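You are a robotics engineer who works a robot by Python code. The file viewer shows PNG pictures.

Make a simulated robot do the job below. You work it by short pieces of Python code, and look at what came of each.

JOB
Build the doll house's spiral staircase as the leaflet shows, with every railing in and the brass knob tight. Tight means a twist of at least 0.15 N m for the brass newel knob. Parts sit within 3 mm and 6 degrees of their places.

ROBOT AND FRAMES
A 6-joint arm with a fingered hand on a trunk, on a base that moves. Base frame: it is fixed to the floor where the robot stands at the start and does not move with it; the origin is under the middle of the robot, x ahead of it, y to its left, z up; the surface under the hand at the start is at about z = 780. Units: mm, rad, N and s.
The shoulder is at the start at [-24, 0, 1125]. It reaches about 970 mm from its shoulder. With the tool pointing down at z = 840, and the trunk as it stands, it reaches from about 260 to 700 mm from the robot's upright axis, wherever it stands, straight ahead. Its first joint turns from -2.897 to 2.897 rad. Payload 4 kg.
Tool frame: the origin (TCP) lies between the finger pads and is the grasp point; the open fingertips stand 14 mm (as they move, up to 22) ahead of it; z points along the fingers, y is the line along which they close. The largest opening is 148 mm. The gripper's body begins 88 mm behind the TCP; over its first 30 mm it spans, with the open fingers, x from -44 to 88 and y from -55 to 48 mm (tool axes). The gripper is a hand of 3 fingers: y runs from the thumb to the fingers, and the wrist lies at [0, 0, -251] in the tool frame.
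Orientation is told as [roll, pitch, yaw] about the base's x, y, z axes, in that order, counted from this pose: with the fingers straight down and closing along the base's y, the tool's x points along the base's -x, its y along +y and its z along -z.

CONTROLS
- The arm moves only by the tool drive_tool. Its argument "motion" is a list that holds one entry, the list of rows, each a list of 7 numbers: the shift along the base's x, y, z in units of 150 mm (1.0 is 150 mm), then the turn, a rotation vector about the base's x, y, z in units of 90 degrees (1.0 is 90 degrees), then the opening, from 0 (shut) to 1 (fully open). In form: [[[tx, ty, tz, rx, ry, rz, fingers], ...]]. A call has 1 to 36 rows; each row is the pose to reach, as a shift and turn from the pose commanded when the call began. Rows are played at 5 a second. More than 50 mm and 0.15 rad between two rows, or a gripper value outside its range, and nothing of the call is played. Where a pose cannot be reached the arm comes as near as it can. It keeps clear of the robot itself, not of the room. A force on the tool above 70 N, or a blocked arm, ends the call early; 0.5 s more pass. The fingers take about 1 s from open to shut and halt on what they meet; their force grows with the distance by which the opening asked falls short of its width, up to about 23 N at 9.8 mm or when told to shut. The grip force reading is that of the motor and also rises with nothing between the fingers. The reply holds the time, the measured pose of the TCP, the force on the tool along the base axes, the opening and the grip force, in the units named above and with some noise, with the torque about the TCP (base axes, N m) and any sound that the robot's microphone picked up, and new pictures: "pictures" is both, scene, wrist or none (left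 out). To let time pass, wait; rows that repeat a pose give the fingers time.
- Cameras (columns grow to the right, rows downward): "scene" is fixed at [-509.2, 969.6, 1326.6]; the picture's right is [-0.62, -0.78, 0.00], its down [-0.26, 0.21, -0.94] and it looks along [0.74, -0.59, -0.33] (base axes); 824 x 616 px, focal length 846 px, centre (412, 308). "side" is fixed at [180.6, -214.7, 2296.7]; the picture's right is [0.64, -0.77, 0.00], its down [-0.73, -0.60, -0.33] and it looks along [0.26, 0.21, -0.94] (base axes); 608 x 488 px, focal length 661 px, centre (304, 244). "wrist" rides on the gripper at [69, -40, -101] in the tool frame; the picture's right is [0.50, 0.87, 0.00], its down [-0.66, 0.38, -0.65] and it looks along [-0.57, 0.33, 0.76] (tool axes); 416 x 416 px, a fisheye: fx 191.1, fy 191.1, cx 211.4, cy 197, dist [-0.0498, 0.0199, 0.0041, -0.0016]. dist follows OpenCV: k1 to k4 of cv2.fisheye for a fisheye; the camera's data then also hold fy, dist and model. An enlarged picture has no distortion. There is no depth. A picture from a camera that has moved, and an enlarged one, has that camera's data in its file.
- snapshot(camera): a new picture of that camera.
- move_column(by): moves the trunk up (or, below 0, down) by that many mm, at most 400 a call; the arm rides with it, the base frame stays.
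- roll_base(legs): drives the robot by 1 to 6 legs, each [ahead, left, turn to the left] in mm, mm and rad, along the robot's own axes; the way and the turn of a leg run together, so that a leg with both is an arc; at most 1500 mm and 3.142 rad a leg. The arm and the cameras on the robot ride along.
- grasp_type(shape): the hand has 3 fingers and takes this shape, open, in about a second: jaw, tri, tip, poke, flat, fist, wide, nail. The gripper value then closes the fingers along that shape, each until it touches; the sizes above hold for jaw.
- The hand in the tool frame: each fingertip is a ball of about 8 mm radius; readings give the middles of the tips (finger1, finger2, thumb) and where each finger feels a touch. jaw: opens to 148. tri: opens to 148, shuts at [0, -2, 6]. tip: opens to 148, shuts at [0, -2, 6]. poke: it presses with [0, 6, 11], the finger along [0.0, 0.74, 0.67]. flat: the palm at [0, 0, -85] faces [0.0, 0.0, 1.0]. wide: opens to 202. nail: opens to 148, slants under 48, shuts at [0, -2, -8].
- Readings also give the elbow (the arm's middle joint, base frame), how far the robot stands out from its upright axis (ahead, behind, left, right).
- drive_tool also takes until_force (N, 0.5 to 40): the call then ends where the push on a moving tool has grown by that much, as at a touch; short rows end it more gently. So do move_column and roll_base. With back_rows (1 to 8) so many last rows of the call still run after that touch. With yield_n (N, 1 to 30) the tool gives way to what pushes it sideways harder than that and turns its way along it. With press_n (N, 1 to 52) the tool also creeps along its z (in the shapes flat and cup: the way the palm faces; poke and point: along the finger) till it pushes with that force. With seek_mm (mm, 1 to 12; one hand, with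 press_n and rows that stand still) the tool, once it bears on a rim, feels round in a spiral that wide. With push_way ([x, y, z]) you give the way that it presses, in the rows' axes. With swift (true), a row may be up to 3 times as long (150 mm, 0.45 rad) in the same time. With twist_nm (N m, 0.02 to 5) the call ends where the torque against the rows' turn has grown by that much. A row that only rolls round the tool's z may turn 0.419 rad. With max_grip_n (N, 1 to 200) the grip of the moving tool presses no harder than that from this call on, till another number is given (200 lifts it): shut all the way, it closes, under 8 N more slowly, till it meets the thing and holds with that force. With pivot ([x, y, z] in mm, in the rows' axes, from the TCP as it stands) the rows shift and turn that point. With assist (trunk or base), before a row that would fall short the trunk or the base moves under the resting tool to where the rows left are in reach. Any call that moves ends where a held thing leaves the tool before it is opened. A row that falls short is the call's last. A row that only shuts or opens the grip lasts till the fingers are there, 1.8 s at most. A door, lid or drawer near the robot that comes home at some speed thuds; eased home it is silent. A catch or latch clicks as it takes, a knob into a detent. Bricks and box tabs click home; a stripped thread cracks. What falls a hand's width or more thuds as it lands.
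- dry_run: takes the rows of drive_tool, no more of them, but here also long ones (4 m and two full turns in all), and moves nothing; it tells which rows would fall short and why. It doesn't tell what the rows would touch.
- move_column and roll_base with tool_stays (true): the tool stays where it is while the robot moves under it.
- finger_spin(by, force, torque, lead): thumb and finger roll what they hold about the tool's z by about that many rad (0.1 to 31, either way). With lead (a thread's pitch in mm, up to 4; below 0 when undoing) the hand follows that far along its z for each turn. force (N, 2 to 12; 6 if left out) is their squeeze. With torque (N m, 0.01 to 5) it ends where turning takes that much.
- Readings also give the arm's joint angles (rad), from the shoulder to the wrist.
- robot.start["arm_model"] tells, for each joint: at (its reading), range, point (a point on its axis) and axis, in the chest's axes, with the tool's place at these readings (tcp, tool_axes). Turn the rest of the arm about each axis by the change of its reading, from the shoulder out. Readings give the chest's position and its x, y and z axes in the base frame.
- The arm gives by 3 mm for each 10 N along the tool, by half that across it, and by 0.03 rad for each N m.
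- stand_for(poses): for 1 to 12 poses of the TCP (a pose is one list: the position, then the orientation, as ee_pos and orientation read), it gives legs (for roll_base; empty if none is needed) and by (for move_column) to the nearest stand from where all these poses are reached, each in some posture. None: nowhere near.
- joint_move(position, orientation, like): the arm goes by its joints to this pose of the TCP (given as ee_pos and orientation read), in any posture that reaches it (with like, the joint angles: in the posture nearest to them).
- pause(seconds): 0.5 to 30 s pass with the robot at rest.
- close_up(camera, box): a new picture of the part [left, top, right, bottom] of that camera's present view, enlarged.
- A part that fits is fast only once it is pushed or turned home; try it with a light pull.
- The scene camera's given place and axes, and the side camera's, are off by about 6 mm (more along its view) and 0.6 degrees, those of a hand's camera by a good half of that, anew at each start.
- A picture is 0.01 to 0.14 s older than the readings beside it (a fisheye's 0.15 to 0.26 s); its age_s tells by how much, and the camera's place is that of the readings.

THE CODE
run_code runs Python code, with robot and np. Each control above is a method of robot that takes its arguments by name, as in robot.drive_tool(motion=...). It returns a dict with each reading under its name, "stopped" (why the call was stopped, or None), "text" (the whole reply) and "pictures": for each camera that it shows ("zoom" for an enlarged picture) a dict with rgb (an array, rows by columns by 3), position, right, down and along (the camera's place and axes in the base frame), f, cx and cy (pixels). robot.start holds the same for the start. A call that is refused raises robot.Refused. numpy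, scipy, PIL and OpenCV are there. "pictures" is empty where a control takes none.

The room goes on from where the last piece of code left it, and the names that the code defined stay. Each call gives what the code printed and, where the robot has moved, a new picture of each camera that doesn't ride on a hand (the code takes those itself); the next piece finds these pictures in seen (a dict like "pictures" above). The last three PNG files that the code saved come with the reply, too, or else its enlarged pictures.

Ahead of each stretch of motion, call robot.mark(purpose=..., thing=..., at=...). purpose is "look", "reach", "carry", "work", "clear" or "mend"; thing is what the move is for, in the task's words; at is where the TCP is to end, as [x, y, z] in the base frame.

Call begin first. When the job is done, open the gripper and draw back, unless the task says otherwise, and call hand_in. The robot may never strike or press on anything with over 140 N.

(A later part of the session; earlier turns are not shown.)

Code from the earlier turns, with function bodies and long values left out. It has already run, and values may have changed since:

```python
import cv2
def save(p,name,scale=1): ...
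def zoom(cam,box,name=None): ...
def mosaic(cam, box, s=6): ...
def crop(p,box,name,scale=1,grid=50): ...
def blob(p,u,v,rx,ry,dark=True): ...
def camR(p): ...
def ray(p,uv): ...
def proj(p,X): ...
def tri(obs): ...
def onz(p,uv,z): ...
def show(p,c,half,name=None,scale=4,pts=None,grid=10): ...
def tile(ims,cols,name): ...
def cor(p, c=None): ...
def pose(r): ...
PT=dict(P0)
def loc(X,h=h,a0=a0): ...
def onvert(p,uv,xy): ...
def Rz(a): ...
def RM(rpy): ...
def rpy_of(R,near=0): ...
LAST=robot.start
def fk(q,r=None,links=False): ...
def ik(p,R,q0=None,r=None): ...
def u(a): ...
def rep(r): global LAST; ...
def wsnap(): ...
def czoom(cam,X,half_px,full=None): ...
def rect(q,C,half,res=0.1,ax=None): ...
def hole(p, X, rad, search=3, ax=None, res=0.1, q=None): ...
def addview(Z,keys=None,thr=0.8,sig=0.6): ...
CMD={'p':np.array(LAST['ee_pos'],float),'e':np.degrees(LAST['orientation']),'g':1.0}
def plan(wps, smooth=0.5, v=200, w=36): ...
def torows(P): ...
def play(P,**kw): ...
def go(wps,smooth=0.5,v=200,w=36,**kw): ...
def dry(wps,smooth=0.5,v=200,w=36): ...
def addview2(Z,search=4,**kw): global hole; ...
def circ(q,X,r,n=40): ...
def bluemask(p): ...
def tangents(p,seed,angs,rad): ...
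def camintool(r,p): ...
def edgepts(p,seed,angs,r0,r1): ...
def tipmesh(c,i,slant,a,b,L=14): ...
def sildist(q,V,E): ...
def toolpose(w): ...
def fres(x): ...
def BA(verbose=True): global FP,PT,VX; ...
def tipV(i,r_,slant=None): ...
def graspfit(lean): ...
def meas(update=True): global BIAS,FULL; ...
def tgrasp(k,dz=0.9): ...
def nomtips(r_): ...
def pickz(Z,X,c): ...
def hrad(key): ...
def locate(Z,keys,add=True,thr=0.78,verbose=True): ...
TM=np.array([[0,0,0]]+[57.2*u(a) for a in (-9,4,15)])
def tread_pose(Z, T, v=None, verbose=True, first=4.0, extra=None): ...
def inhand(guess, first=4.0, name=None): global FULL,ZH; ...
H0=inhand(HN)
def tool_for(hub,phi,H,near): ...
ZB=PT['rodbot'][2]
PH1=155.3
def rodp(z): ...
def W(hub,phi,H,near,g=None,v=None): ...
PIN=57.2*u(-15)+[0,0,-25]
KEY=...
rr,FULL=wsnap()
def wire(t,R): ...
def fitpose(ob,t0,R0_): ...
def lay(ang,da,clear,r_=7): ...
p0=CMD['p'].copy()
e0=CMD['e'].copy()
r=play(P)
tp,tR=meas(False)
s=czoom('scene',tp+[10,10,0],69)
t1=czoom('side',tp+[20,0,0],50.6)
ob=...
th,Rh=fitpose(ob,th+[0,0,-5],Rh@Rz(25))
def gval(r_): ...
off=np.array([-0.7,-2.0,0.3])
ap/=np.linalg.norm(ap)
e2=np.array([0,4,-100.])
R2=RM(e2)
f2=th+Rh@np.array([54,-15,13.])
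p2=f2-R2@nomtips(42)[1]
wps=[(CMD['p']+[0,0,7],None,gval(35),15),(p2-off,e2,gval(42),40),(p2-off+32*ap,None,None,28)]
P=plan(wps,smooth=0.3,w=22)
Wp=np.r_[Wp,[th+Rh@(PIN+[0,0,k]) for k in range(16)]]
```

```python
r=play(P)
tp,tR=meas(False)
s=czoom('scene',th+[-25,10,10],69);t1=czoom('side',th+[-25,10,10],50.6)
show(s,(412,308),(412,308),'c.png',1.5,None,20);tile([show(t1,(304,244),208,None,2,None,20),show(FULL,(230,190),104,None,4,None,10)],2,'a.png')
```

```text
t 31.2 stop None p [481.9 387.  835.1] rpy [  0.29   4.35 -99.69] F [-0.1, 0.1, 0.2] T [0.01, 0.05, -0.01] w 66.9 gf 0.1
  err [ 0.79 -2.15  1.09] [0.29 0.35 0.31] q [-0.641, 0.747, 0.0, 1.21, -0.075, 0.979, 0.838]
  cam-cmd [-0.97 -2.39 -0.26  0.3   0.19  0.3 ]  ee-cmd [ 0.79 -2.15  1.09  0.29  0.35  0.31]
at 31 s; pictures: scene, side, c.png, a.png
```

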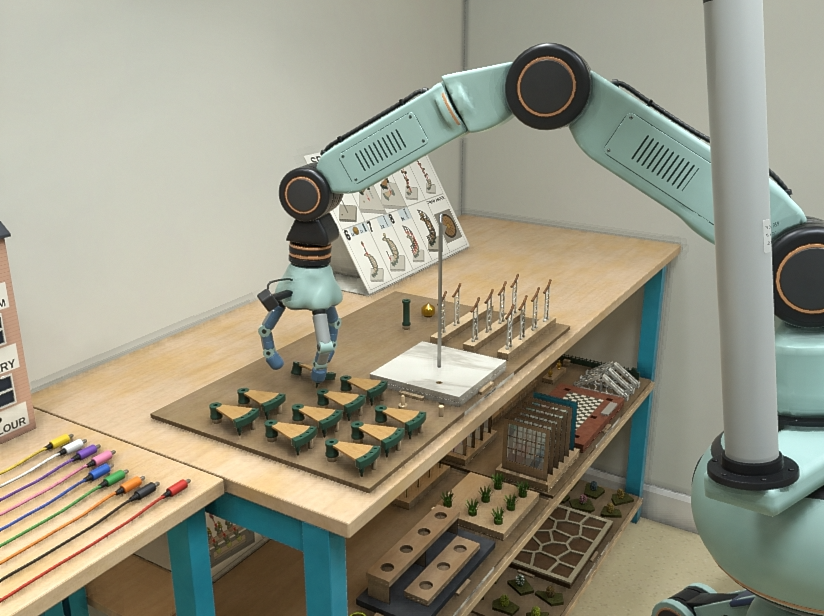

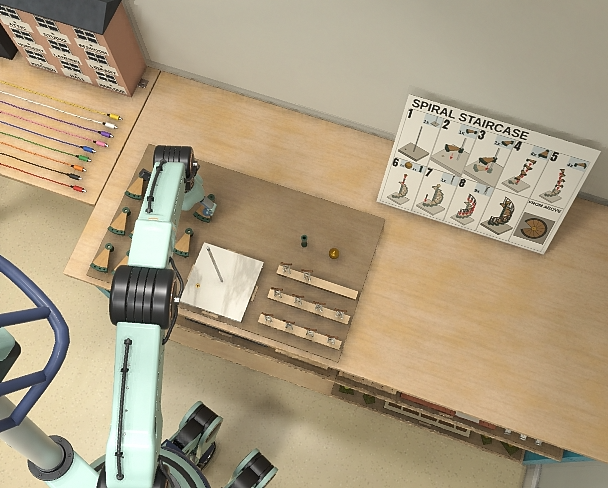

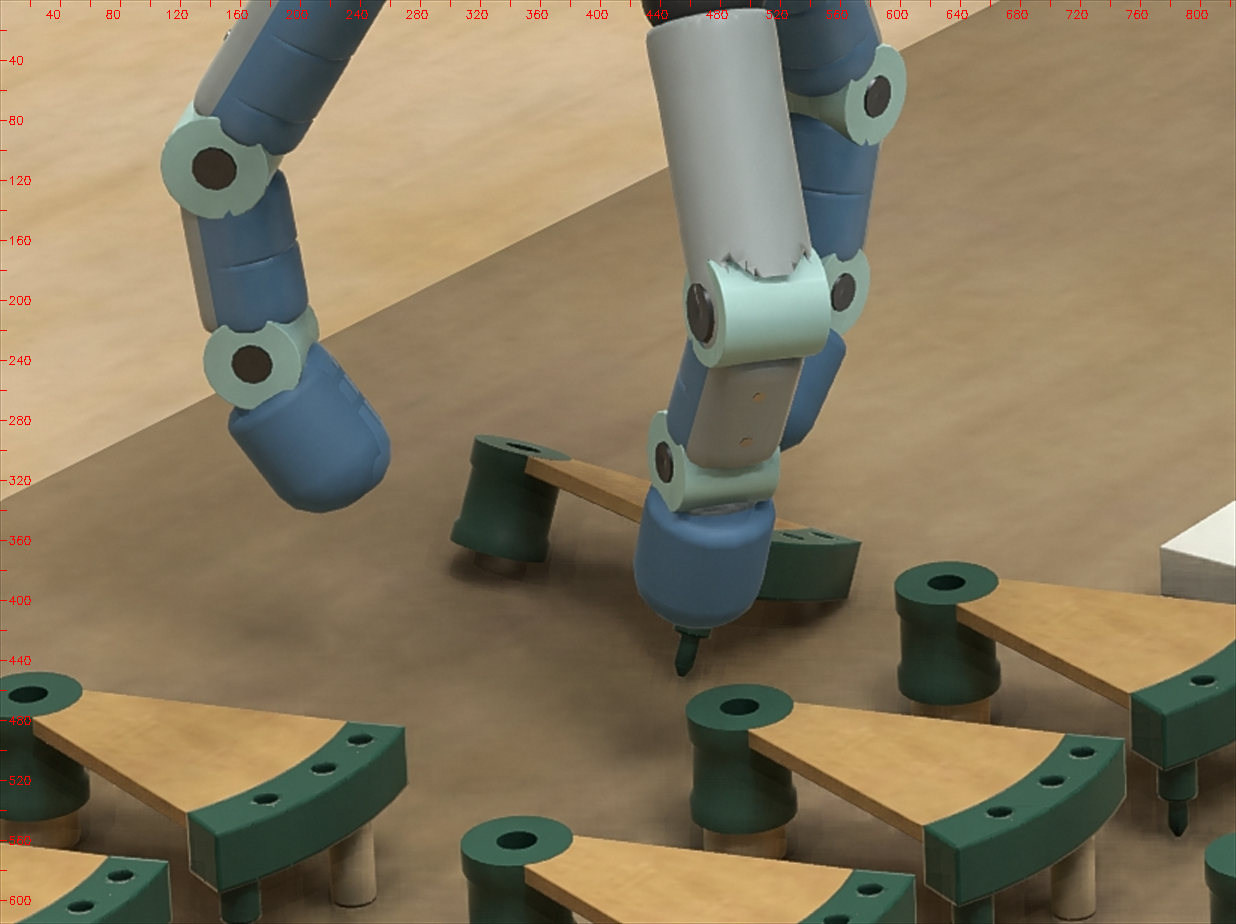

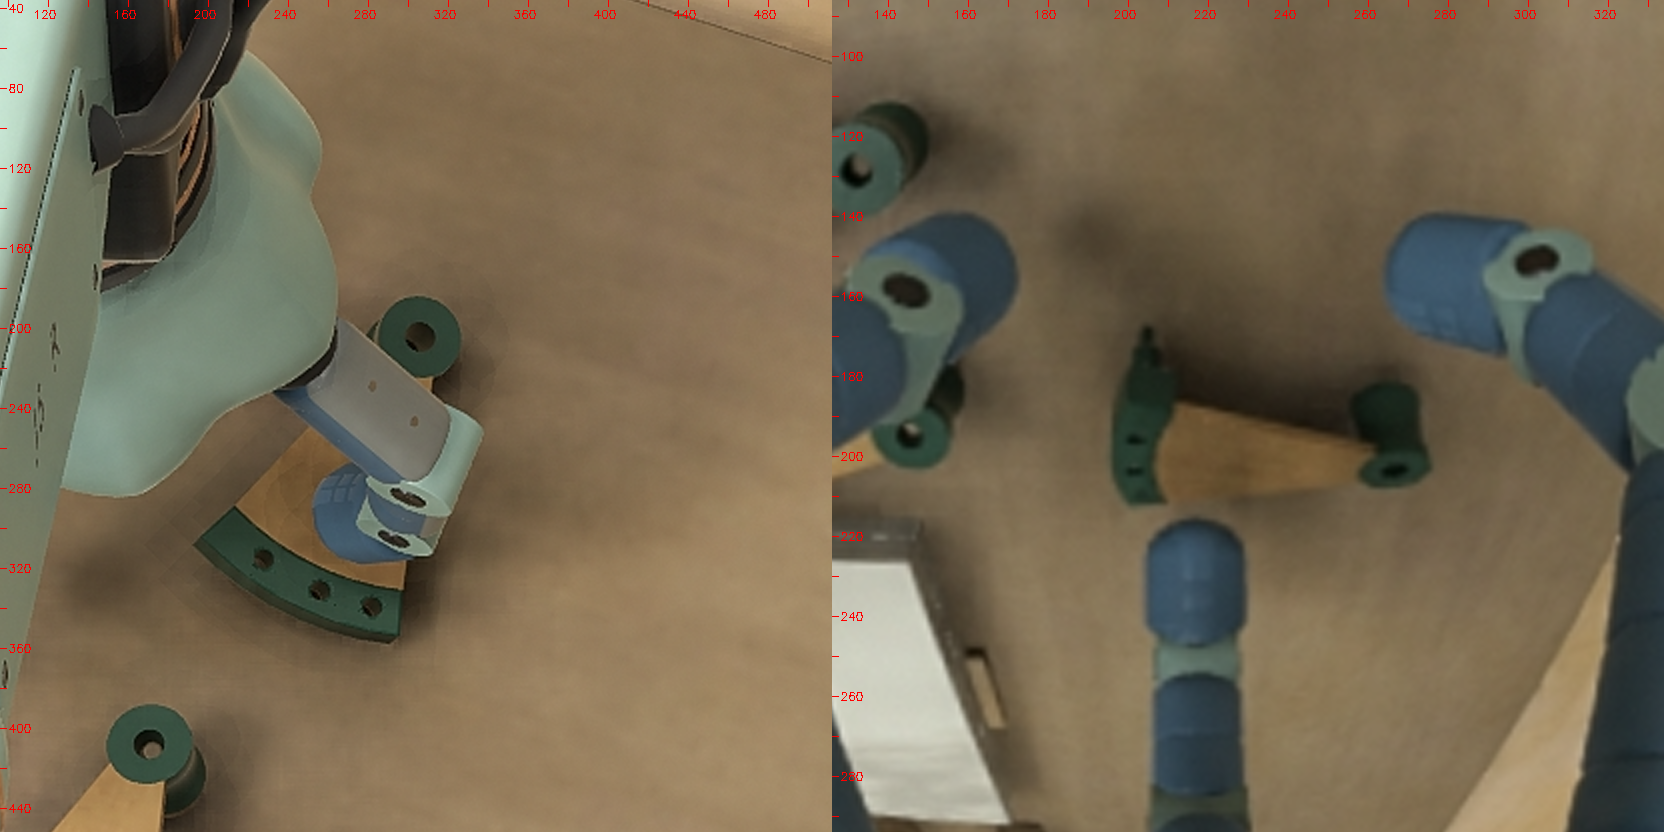

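```python
ob=[(s,(347,297.5),[0,0,0]),(s,(454.5,450),PIN),(s,(573.5,361.5),62*u(21)),(t1,(306,204),[0,0,0]),(t1,(227.5,315),TM[1]),(t1,(256,331),TM[2]),(t1,(282,339),TM[3]),(t1,(295.5,353.5),62*u(21))]
LOOSE=fitpose(ob,th+[0,10,10],Rz(200));print(LOOSE,wire(*LOOSE)[:,2].min())
def ring(p_,X,axis):
    # centre of the orange ring
    c=proj(cor(p_),X);g=p_['rgb'].astype(float)
    m=(g[...,0]-g[...,2]>45)&(g[...,0]-g[...,1]>25)
    yy,xx=np.nonzero(m);k=np.hypot(xx-c[0],yy-c[1])<42*p_['f']/np.linalg.norm(X-p_['position'])
    k&=np.hypot(xx-c[0],yy-c[1])>10*p_['f']/np.linalg.norm(X-p_['position'])
    el=cv2.fitEllipse(np.c_[xx[k],yy[k]].astype(np.float32));uv=np.array(el[0])+.5
    o,d=ray(cor(p_),uv);n=np.cross(d,axis);n/=np.linalg.norm(n);n*=np.sign(n[2])
    print('ellipse',el,'ring above axis by',np.dot(o-X,n)/n[2]);return uv
for r_,img in ((robot.start,H0),(LAST,None)):
    p_,R_=pose(r_);pf,Rf=fk(r_['joint angles'],r_);L=fk(r_['joint angles'],r_,True)
    wr=(p_+pf)/2-250.7*R_[:,2];fa=L[5]-L[4];axis=np.cross(fa,R_[:,2]);axis/=np.linalg.norm(axis);axis*=np.sign(axis[1]);print(p_,pf,axis)
    if img is None: img=czoom('scene',wr,69)
    if not isinstance(img,dict): img=None;continue
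    uv=ring(img,wr+31*axis,axis);show(img,uv,150,'a.png' if r_ is LAST else 'b.png',2,[uv,proj(cor(img),wr+31*axis)],20)
```

```text
[ 0.99  0.35 -0.76 -0.03  0.11 -0.24 -0.84 -0.23  0.23  0.38  0.07 -0.01 -0.    0.05  0.29 -0.55]
(array([535.73, 370.89, 809.96]), array([[-0.95,  0.29,  0.08],
       [-0.3 , -0.88, -0.38],
       [-0.04, -0.38,  0.92]])) 790.0952662261753
[ 331.3   97.5 1046.7] [ 331.94   97.44 1046.88] [-0.31  0.95  0.  ]
[481.9 387.  835.1] [480.04 387.22 833.5 ] [-0.62  0.78  0.05]
ellipse ((349.9068298339844, 325.66650390625), (193.949951171875, 212.76522827148438), 153.35472106933594) ring above axis by 2.1846206766140464
at 31 s; pictures: a.png
```

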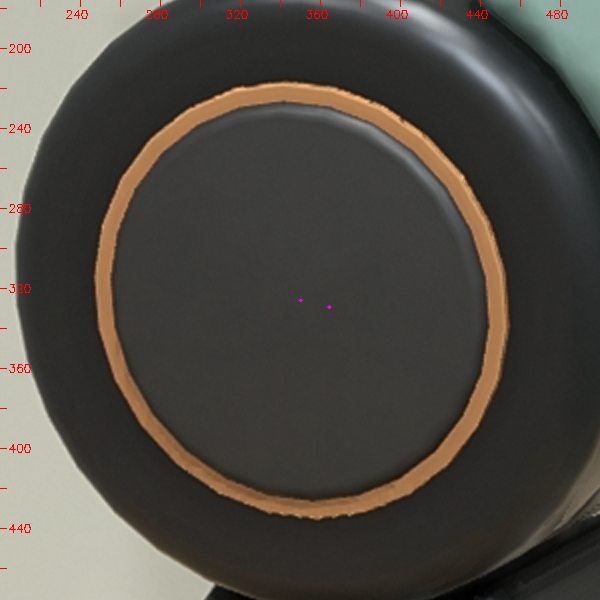

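```python
PHI0=200.28;CG=50.0;LEAN=3.5;DZ=2.1
def tgrasp(k): return PT[('t',k,0)]+CG*u(PHI0)+[0,0,DZ],np.array([LEAN,0,PHI0-270])
HN=(lambda R:(R.T@-np.array([CG,0,DZ]),R.T))(RM([LEAN,0,90]))
BIAS=np.array([0,-2.2,0.3,0.15,0.2,0.2])
g,e=tgrasp(5)
robot.mark(purpose='reach',thing='first tread',at=[float(v) for v in g])
r=go([(CMD['p']+[-15,-8,28],None,gval(38),100),(g-BIAS[:3]+[0,0,42],e-BIAS[3:],gval(29)),(g-BIAS[:3]+[0,0,22],None,None,60)])
def tview(ks,extra=()):
    global FULL
    _,FULL=wsnap();Z=[]
    for k in ks:
        for j in (2,0):
            uv=proj(cor(FULL),PT[('t',k,j)])
            if np.hypot(*(uv-[211,197]))<165: Z.append(czoom('wrist',PT[('t',k,j)],35,FULL))
    for X in extra: Z.append(czoom('wrist',X,35,FULL))
    return Z
Z=tview([5,4,3,8])
tp,tR=locate(Z,[('t',k,j) for k in (5,4,3,8) for j in range(4)])
Hh=(tR.T@(PT[('t',5,0)]-tp),tR.T@Rz(PHI0));Hh=inhand(Hh,name='b.png')
print(LAST['ee_pos'],toolpose(FULL)[0])
```

```text
t 33.7 stop None p [387.2 333.7 838.9] rpy [  3.55   0.34 -69.61] F [0.3, -0.3, -0.1] T [0.02, 0.01, -0.01] w 42.3 gf 0.0
  err [-0.6  -2.13  0.19] [0.2  0.54 0.31] q [-0.696, 0.49, 0.0, 1.71, -0.201, 0.744, 0.473]
  locate n 9 res 0.85 v [ 0.07 -0.07 -0.55  0.03  0.08 -0.02] tool [388.06 335.31 839.05] [  3.57   0.31 -69.58] -cmd [ 0.26 -0.52  0.34] [0.22 0.51 0.34]
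  tread holes [(0, 0.97), (1, 0.96), (2, 0.97), (3, 0.97)] res 0.14
  tool in tread [49.21 -1.35 24.16] [ 3.61  0.64 90.14]
[387.2, 333.7, 838.9] [388.29 334.84 838.73]
at 34 s; pictures: scene, side, b.png
```

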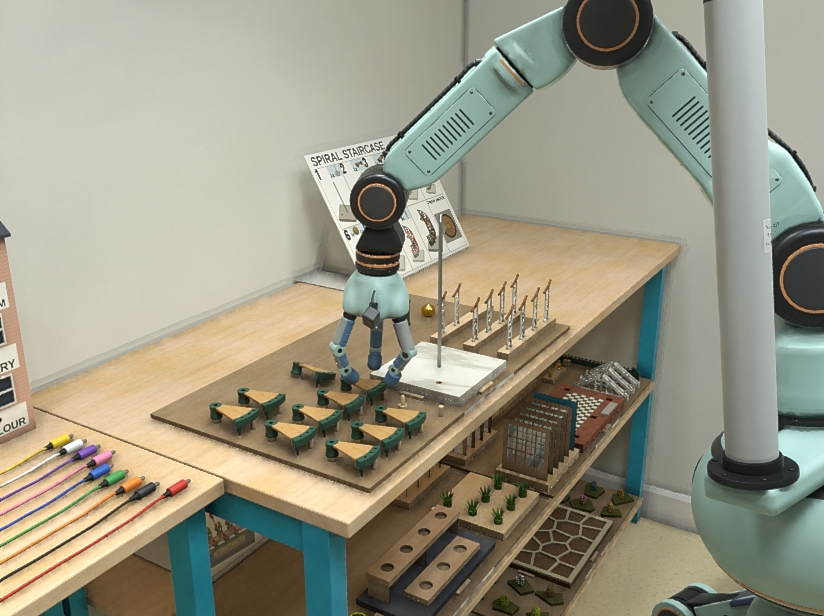

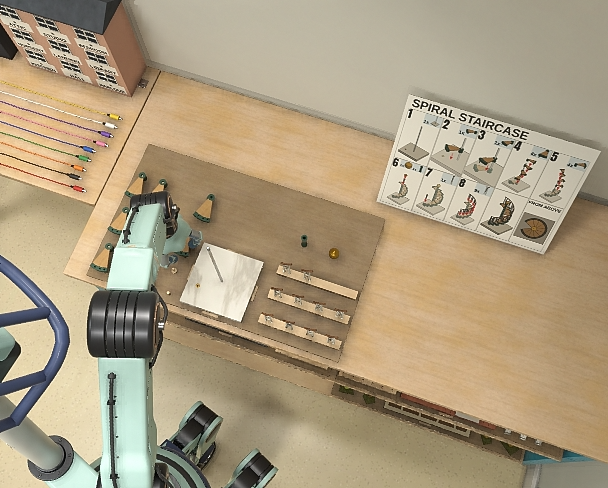

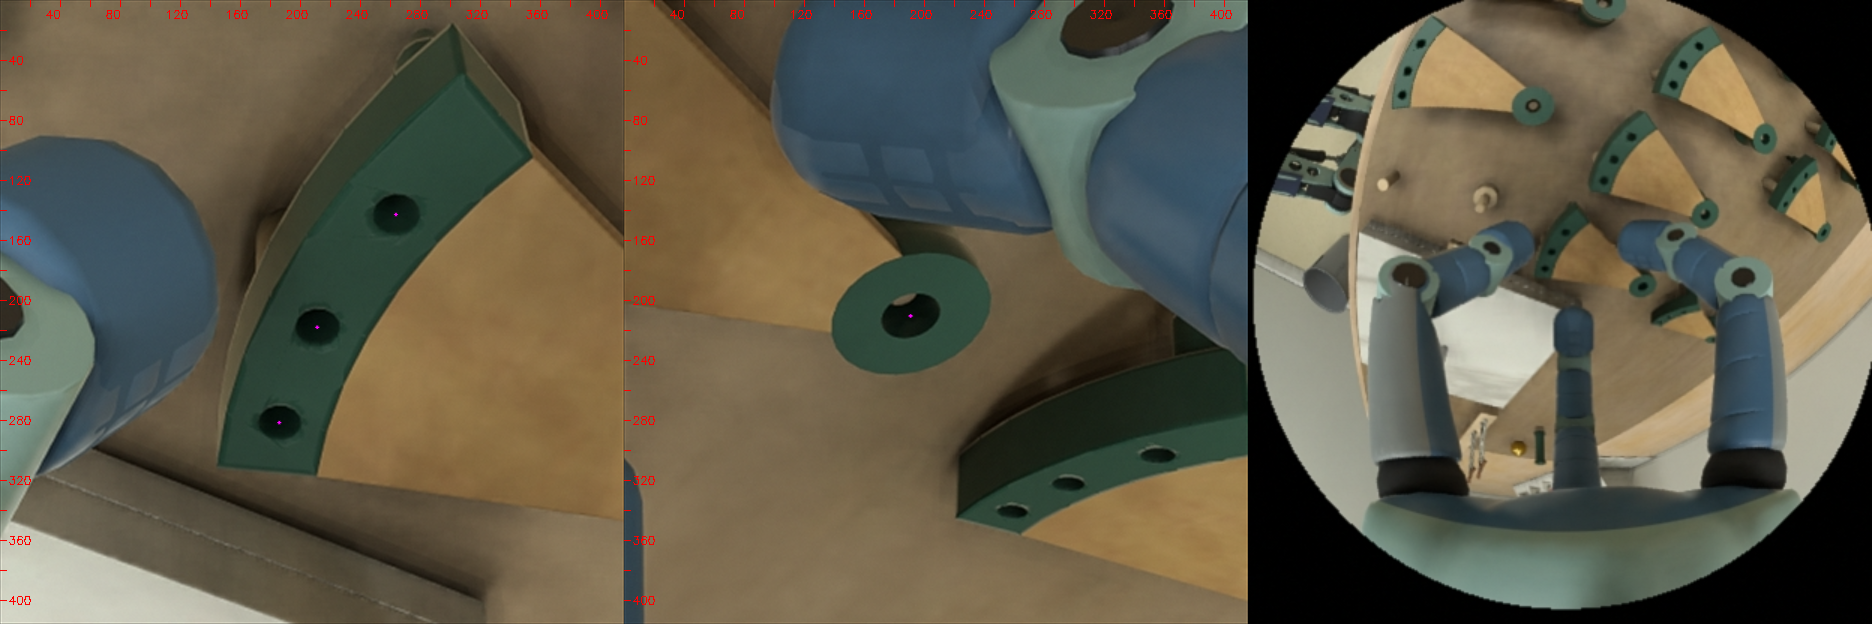

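```python
def setbias(tp,tR):
    global BIAS
    BIAS=np.r_[tp-CMD['p'],rpy_of(tR,CMD['e'][2])-CMD['e']]
setbias(tp,tR)
r=go([(g-BIAS[:3]+[0,0,12],e-BIAS[3:],None,50),(g-BIAS[:3],None,None,35)],smooth=0.3)
H0=inhand(HN,name='b.png')
```

```text
t 35.2 stop None p [388.3 332.4 816.1] rpy [  3.44  -0.46 -69.67] F [0.1, -0.1, -0.3] T [0.0, 0.0, 0.0] w 42.3 gf 0.1
  err [ 0.76 -1.76 -0.57] [0.16 0.05 0.39] q [-0.693, 0.525, 0.0, 1.719, -0.225, 0.709, 0.494]
  tread holes [(0, 0.99), (1, 0.97), (2, 0.97), (3, 0.97)] res 0.05
  tool in tread [49.81  1.32  1.72] [ 3.44 -0.09 90.1 ]
at 35 s; pictures: scene, side, b.png
```

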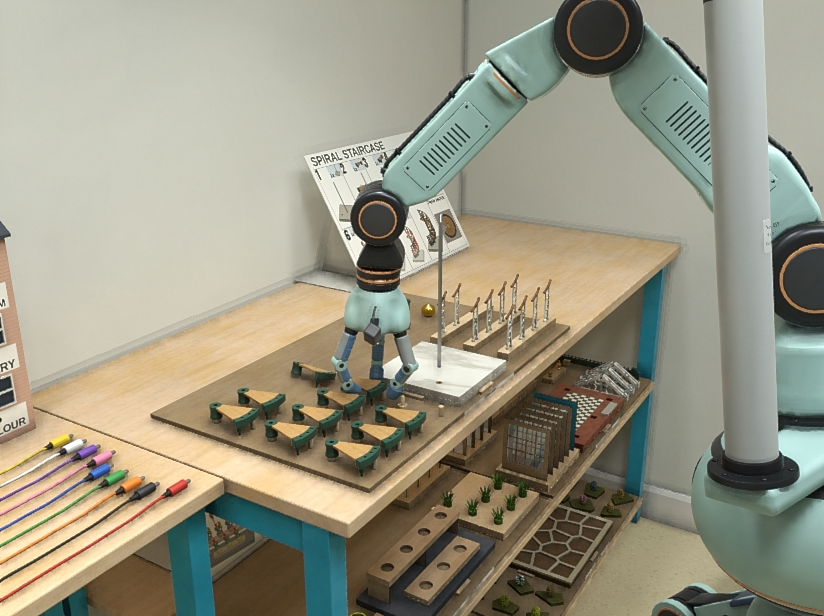

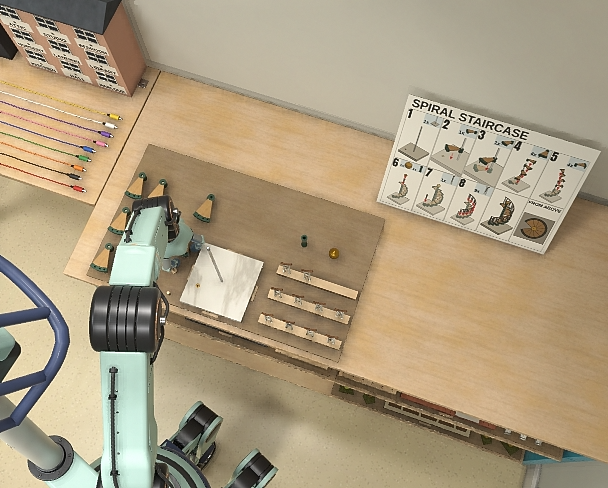

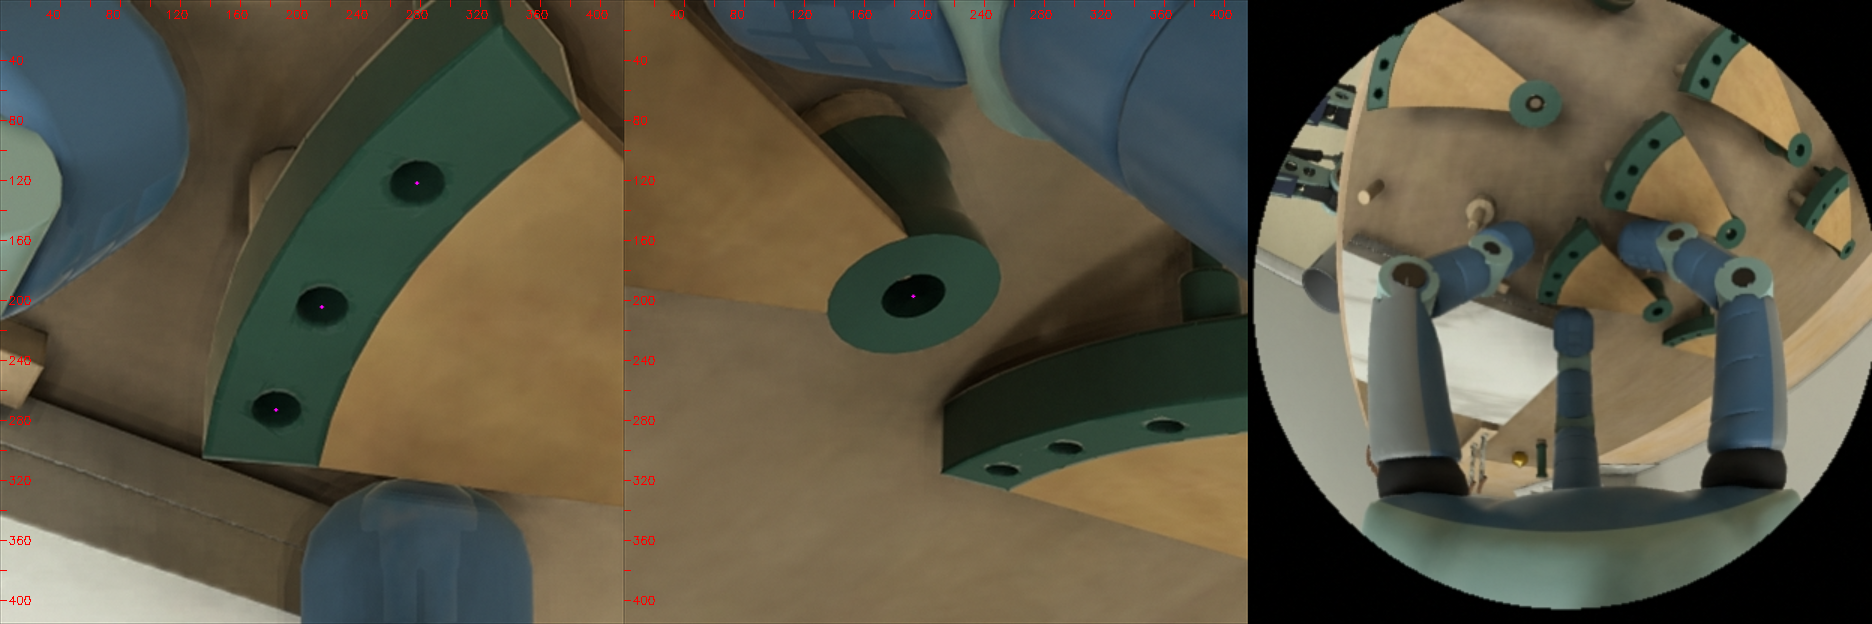

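```python
def hold(gr,n=1,**kw): return play(np.array([np.r_[CMD['p'],CMD['e'],gr]]*n),**kw)
r=hold(0,max_grip_n=5);print(r['fingertips'],r.get('touch'))
H1=inhand(H0,name='b.png')
```

```text
t 36.7 stop None p [388.8 332.2 816.3] rpy [  3.44  -0.46 -69.67] F [-0.5, -0.3, 0.3] T [0.01, 0.0, -0.02] w 28.0 gf 3.6
  err [ 1.26 -1.96 -0.37] [0.16 0.05 0.39] q [-0.693, 0.525, 0.0, 1.719, -0.225, 0.709, 0.492]
[[22.6, 13.1, 5.6], [-20.6, 11.5, 5.7], [0.3, -19.2, 6.7]] [[16.6, 10.6, 5.7], [-14.9, 10.1, 6.1], [-0.5, -12.5, 5.7]]
  tread holes [(0, 0.99), (1, 0.97), (2, 0.97), (3, 0.98)] res 0.08
  tool in tread [49.78  1.16  0.93] [ 2.56  0.31 89.99]
at 37 s; pictures: scene, side, b.png
```

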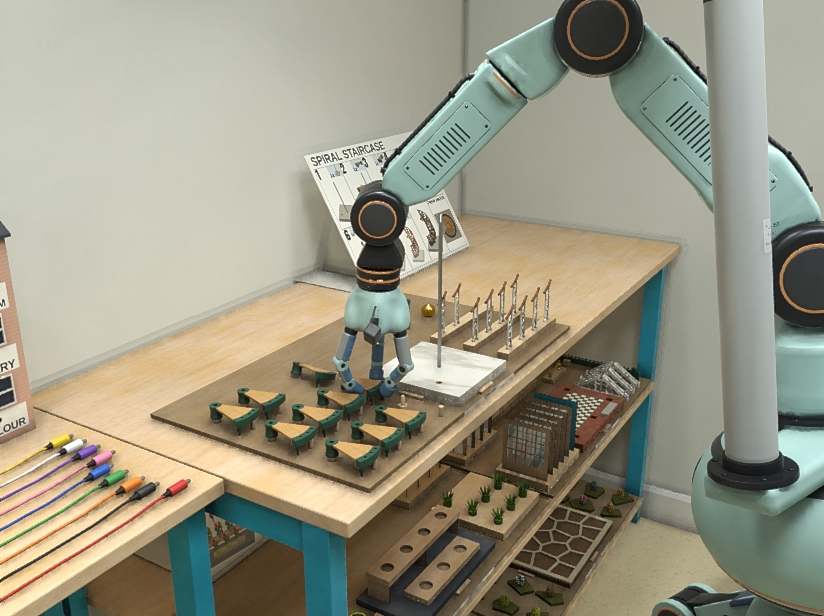

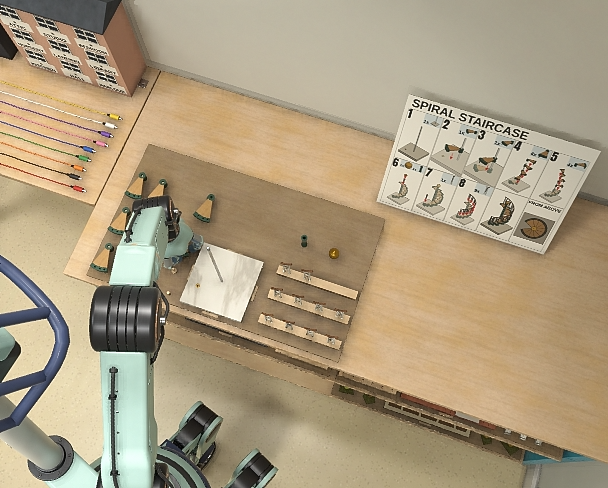

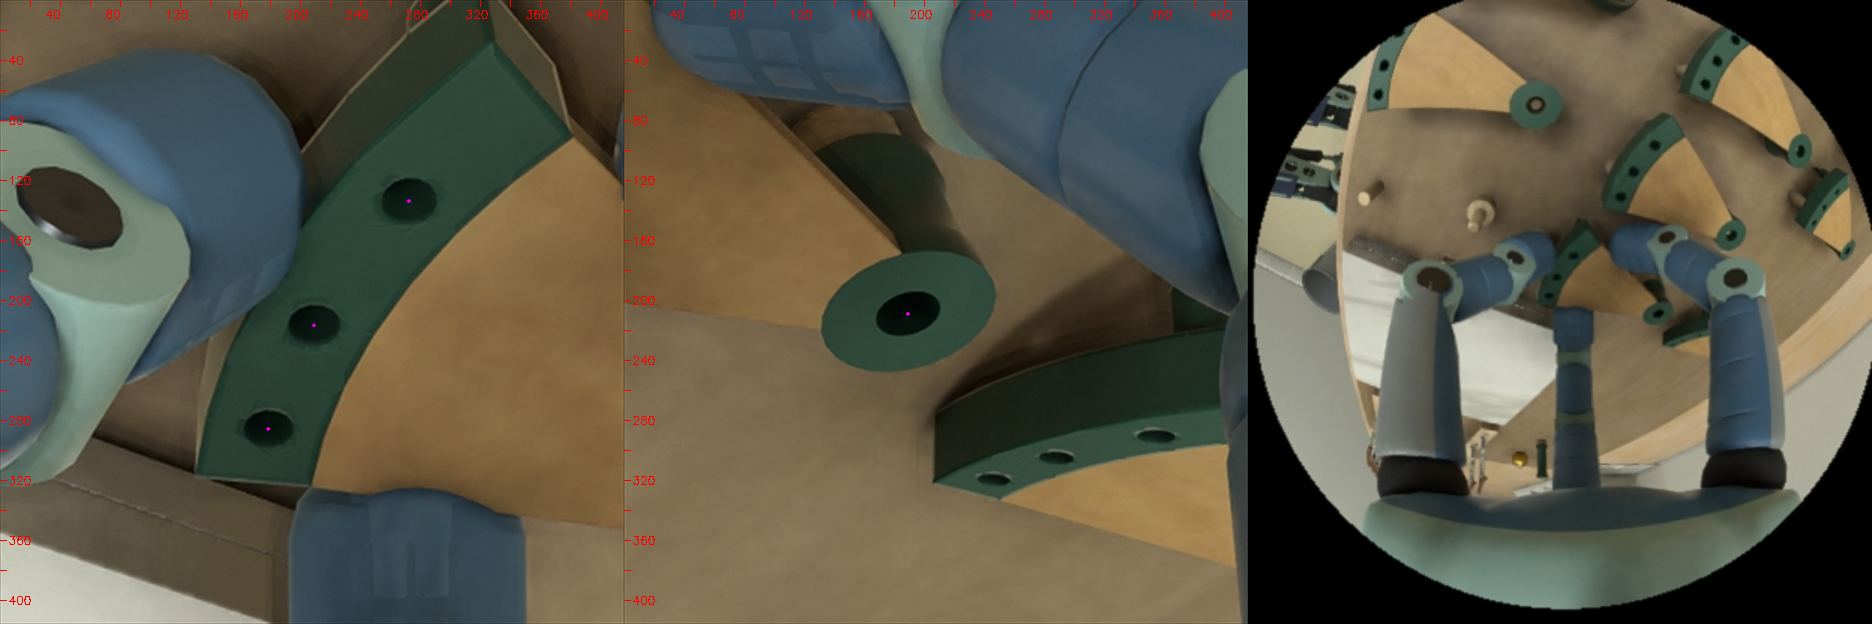

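```python
robot.mark(purpose='carry',thing='first tread',at=[float(v) for v in W(rodp(ZB+18),PH1,H1,-115)[0]])
r=go([(CMD['p']+[0,0,5],None,None,8)],smooth=0.2);print(r['fingertips'],r.get('touch'))
H2=inhand(H1,name='b.png')
```

```text
t 37.9 stop None p [387.4 332.6 820.8] rpy [  3.44  -0.46 -69.67] F [0.4, -0.1, 0.0] T [-0.03, 0.02, 0.02] w 27.6 gf 4.1
  err [-0.14 -1.56 -0.87] [0.16 0.05 0.39] q [-0.695, 0.52, 0.0, 1.716, -0.222, 0.717, 0.49]
[[22.6, 13.1, 5.6], [-20.6, 11.5, 5.7], [0.3, -19.2, 6.7]] [[16.4, 11.0, 5.6], [-14.7, 9.6, 5.6], [-0.3, -12.4, 5.1]]
  tread holes [(0, 0.99), (1, 0.97), (2, 0.97), (3, 0.98)] res 0.16
  tool in tread [50.17  1.23  1.25] [ 4.76  0.45 90.82]
at 38 s; pictures: scene, side, b.png
```

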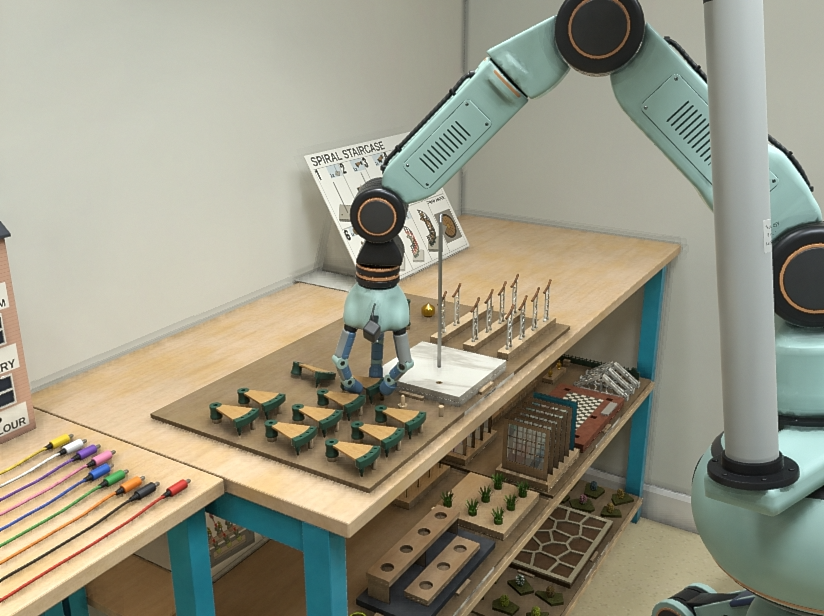

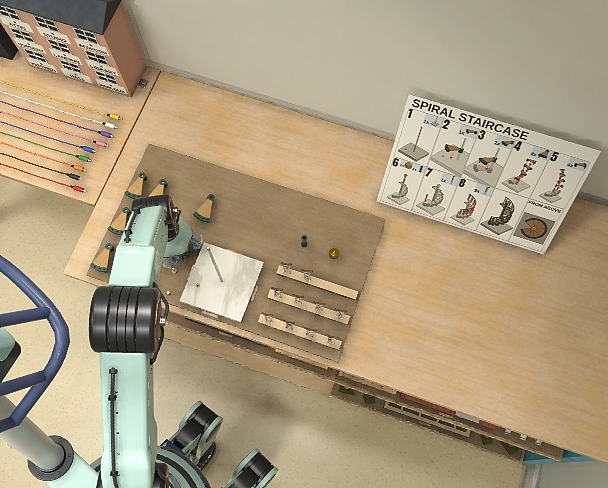

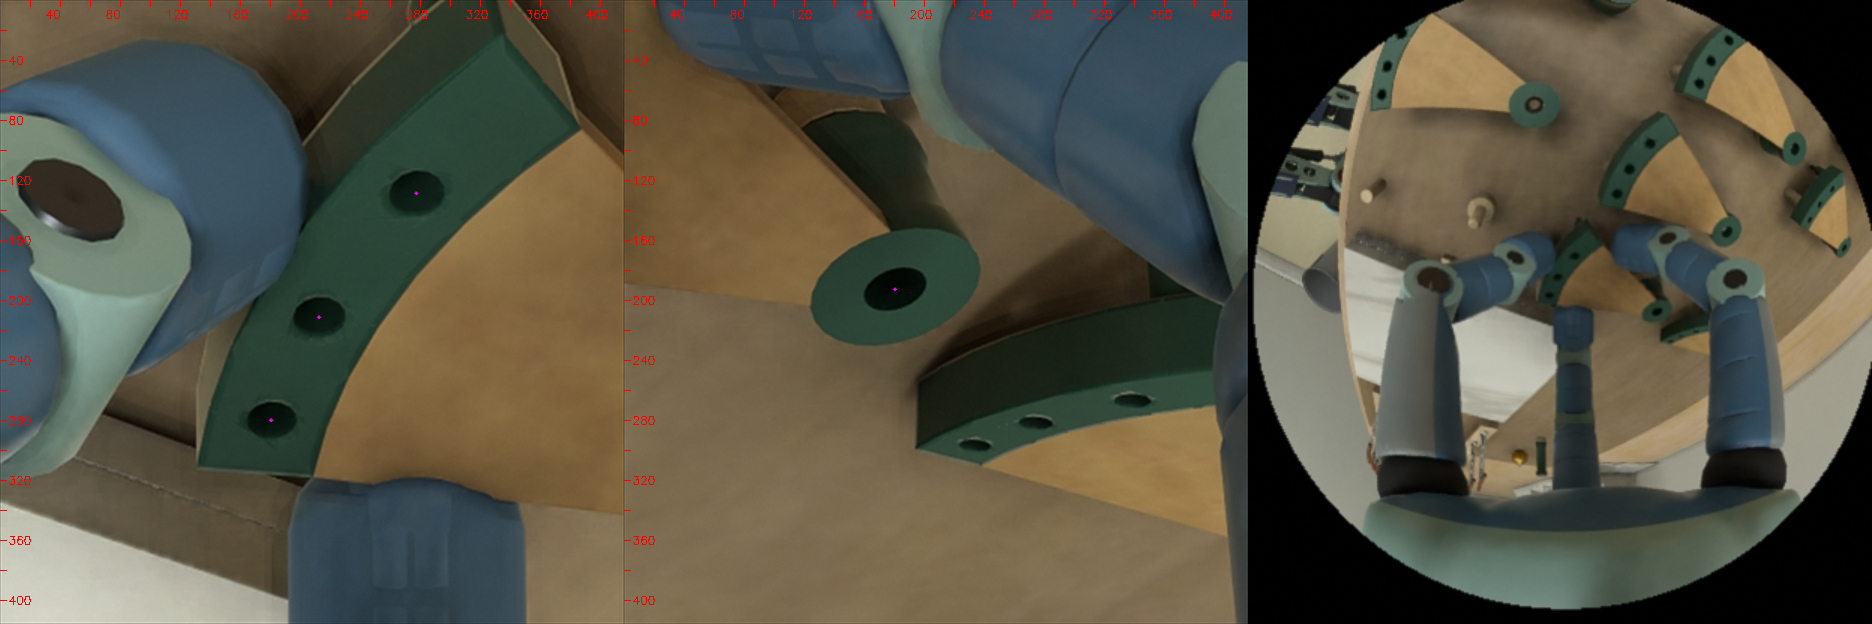

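```python
r=robot.pause(seconds=1.0);rep(r);print(r['text'])
H3=inhand(H2,name='b.png')
```

```text
t 38.9 stop None p [387.4 332.5 820.7] rpy [  3.44  -0.46 -69.67] F [0.0, 0.0, 0.7] T [-0.06, 0.02, -0.02] w 27.6 gf 4.0
t: 38.9
ee_pos: [387.4, 332.5, 820.7]
orientation: [0.06, -0.008, -1.216]
force: [0.0, 0.0, 0.7]
mean force: [-0.52, 0.12, -0.08]
torque: [-0.06, 0.02, -0.02]
grip_width: 27.6
gripper_force: 4.0
shape: jaw
fingertips: [[22.6, 13.1, 5.6], [-20.6, 11.5, 5.7], [0.3, -19.2, 6.7]]
touch: [[16.5, 11.4, 6.5], [-14.7, 10.0, 6.5], [-0.3, -11.6, 6.6]]
joint angles: [-0.693, 0.52, 0.0, 1.716, -0.222, 0.717, 0.49]
elbow: [182.1, 137.3, 1291.9]
trunk travel left (down, up): [-176.0, 141.0]
robot x, y, heading: [-3.5, 1.8, -0.004]
stands out: [442.0, 313.0, 406.0, 260.0]
chest position: [-67.6, 0.1, 1030.4]
chest axes: [[0.9823, 0.0, -0.1873], [0.0, 1.0, 0.0], [0.1873, 0.0, 0.9823]]
  tread holes [(0, 0.99), (1, 0.97), (2, 0.97), (3, 0.97)] res 0.1
  tool in tread [50.14  1.17  1.23] [ 4.02  0.44 90.49]
at 39 s; pictures: scene, side, b.png
```

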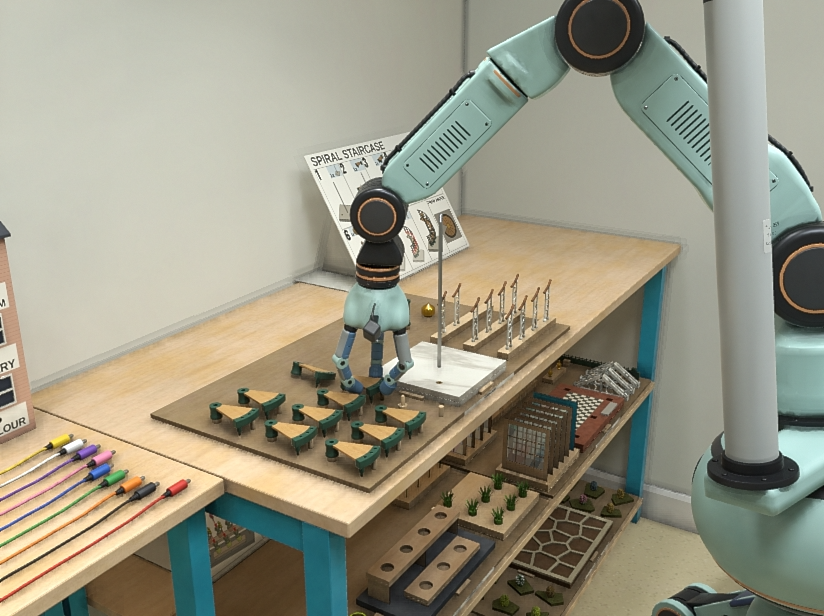

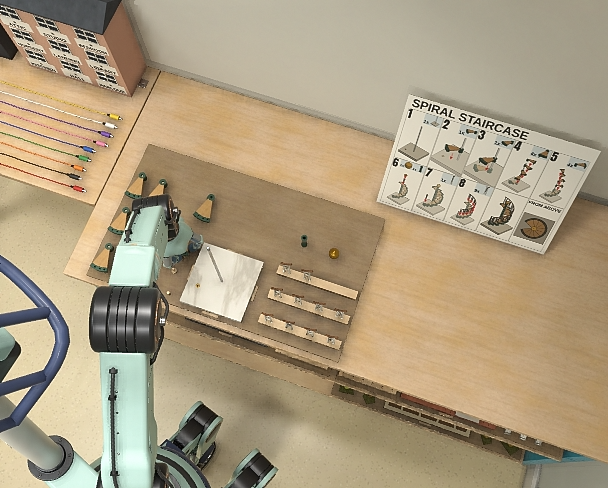

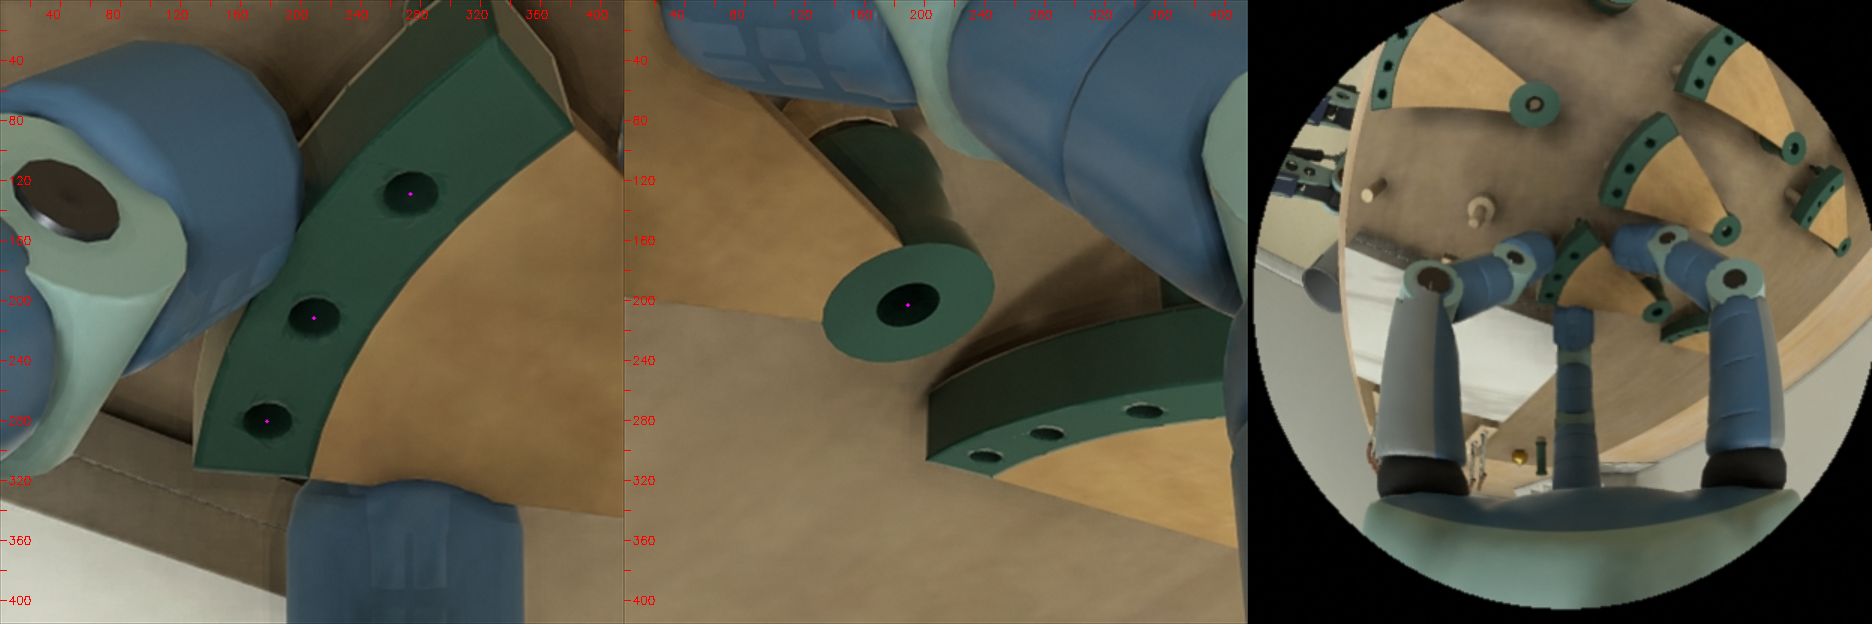

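```python
r=go([(CMD['p']+[0.4,0,10],None,None,15),(CMD['p']+[0.4,0,28],None,None,40)],smooth=0.3);print(r['fingertips'],r.get('touch'))
H4=inhand(H3,name='b.png')
```

```text
t 40.9 stop None p [388.4 332.3 851.2] rpy [  3.44  -0.46 -69.67] F [0.4, -0.5, -0.6] T [-0.02, 0.0, -0.02] w 27.6 gf 3.5
  err [ 0.46 -1.86  1.53] [0.16 0.05 0.39] q [-0.702, 0.471, 0.0, 1.702, -0.209, 0.778, 0.48]
[[22.6, 13.1, 5.6], [-20.6, 11.5, 5.7], [0.3, -19.2, 6.7]] [[16.8, 11.2, 6.3], [-15.1, 9.0, 5.8], [-0.5, -11.6, 6.2]]
  tread holes [(0, 0.99), (1, 0.94), (2, 0.95), (3, 0.95)] res 0.22
  tool in tread [50.13  1.17  1.29] [ 3.77  0.35 90.25]
at 41 s; pictures: scene, side, b.png
```

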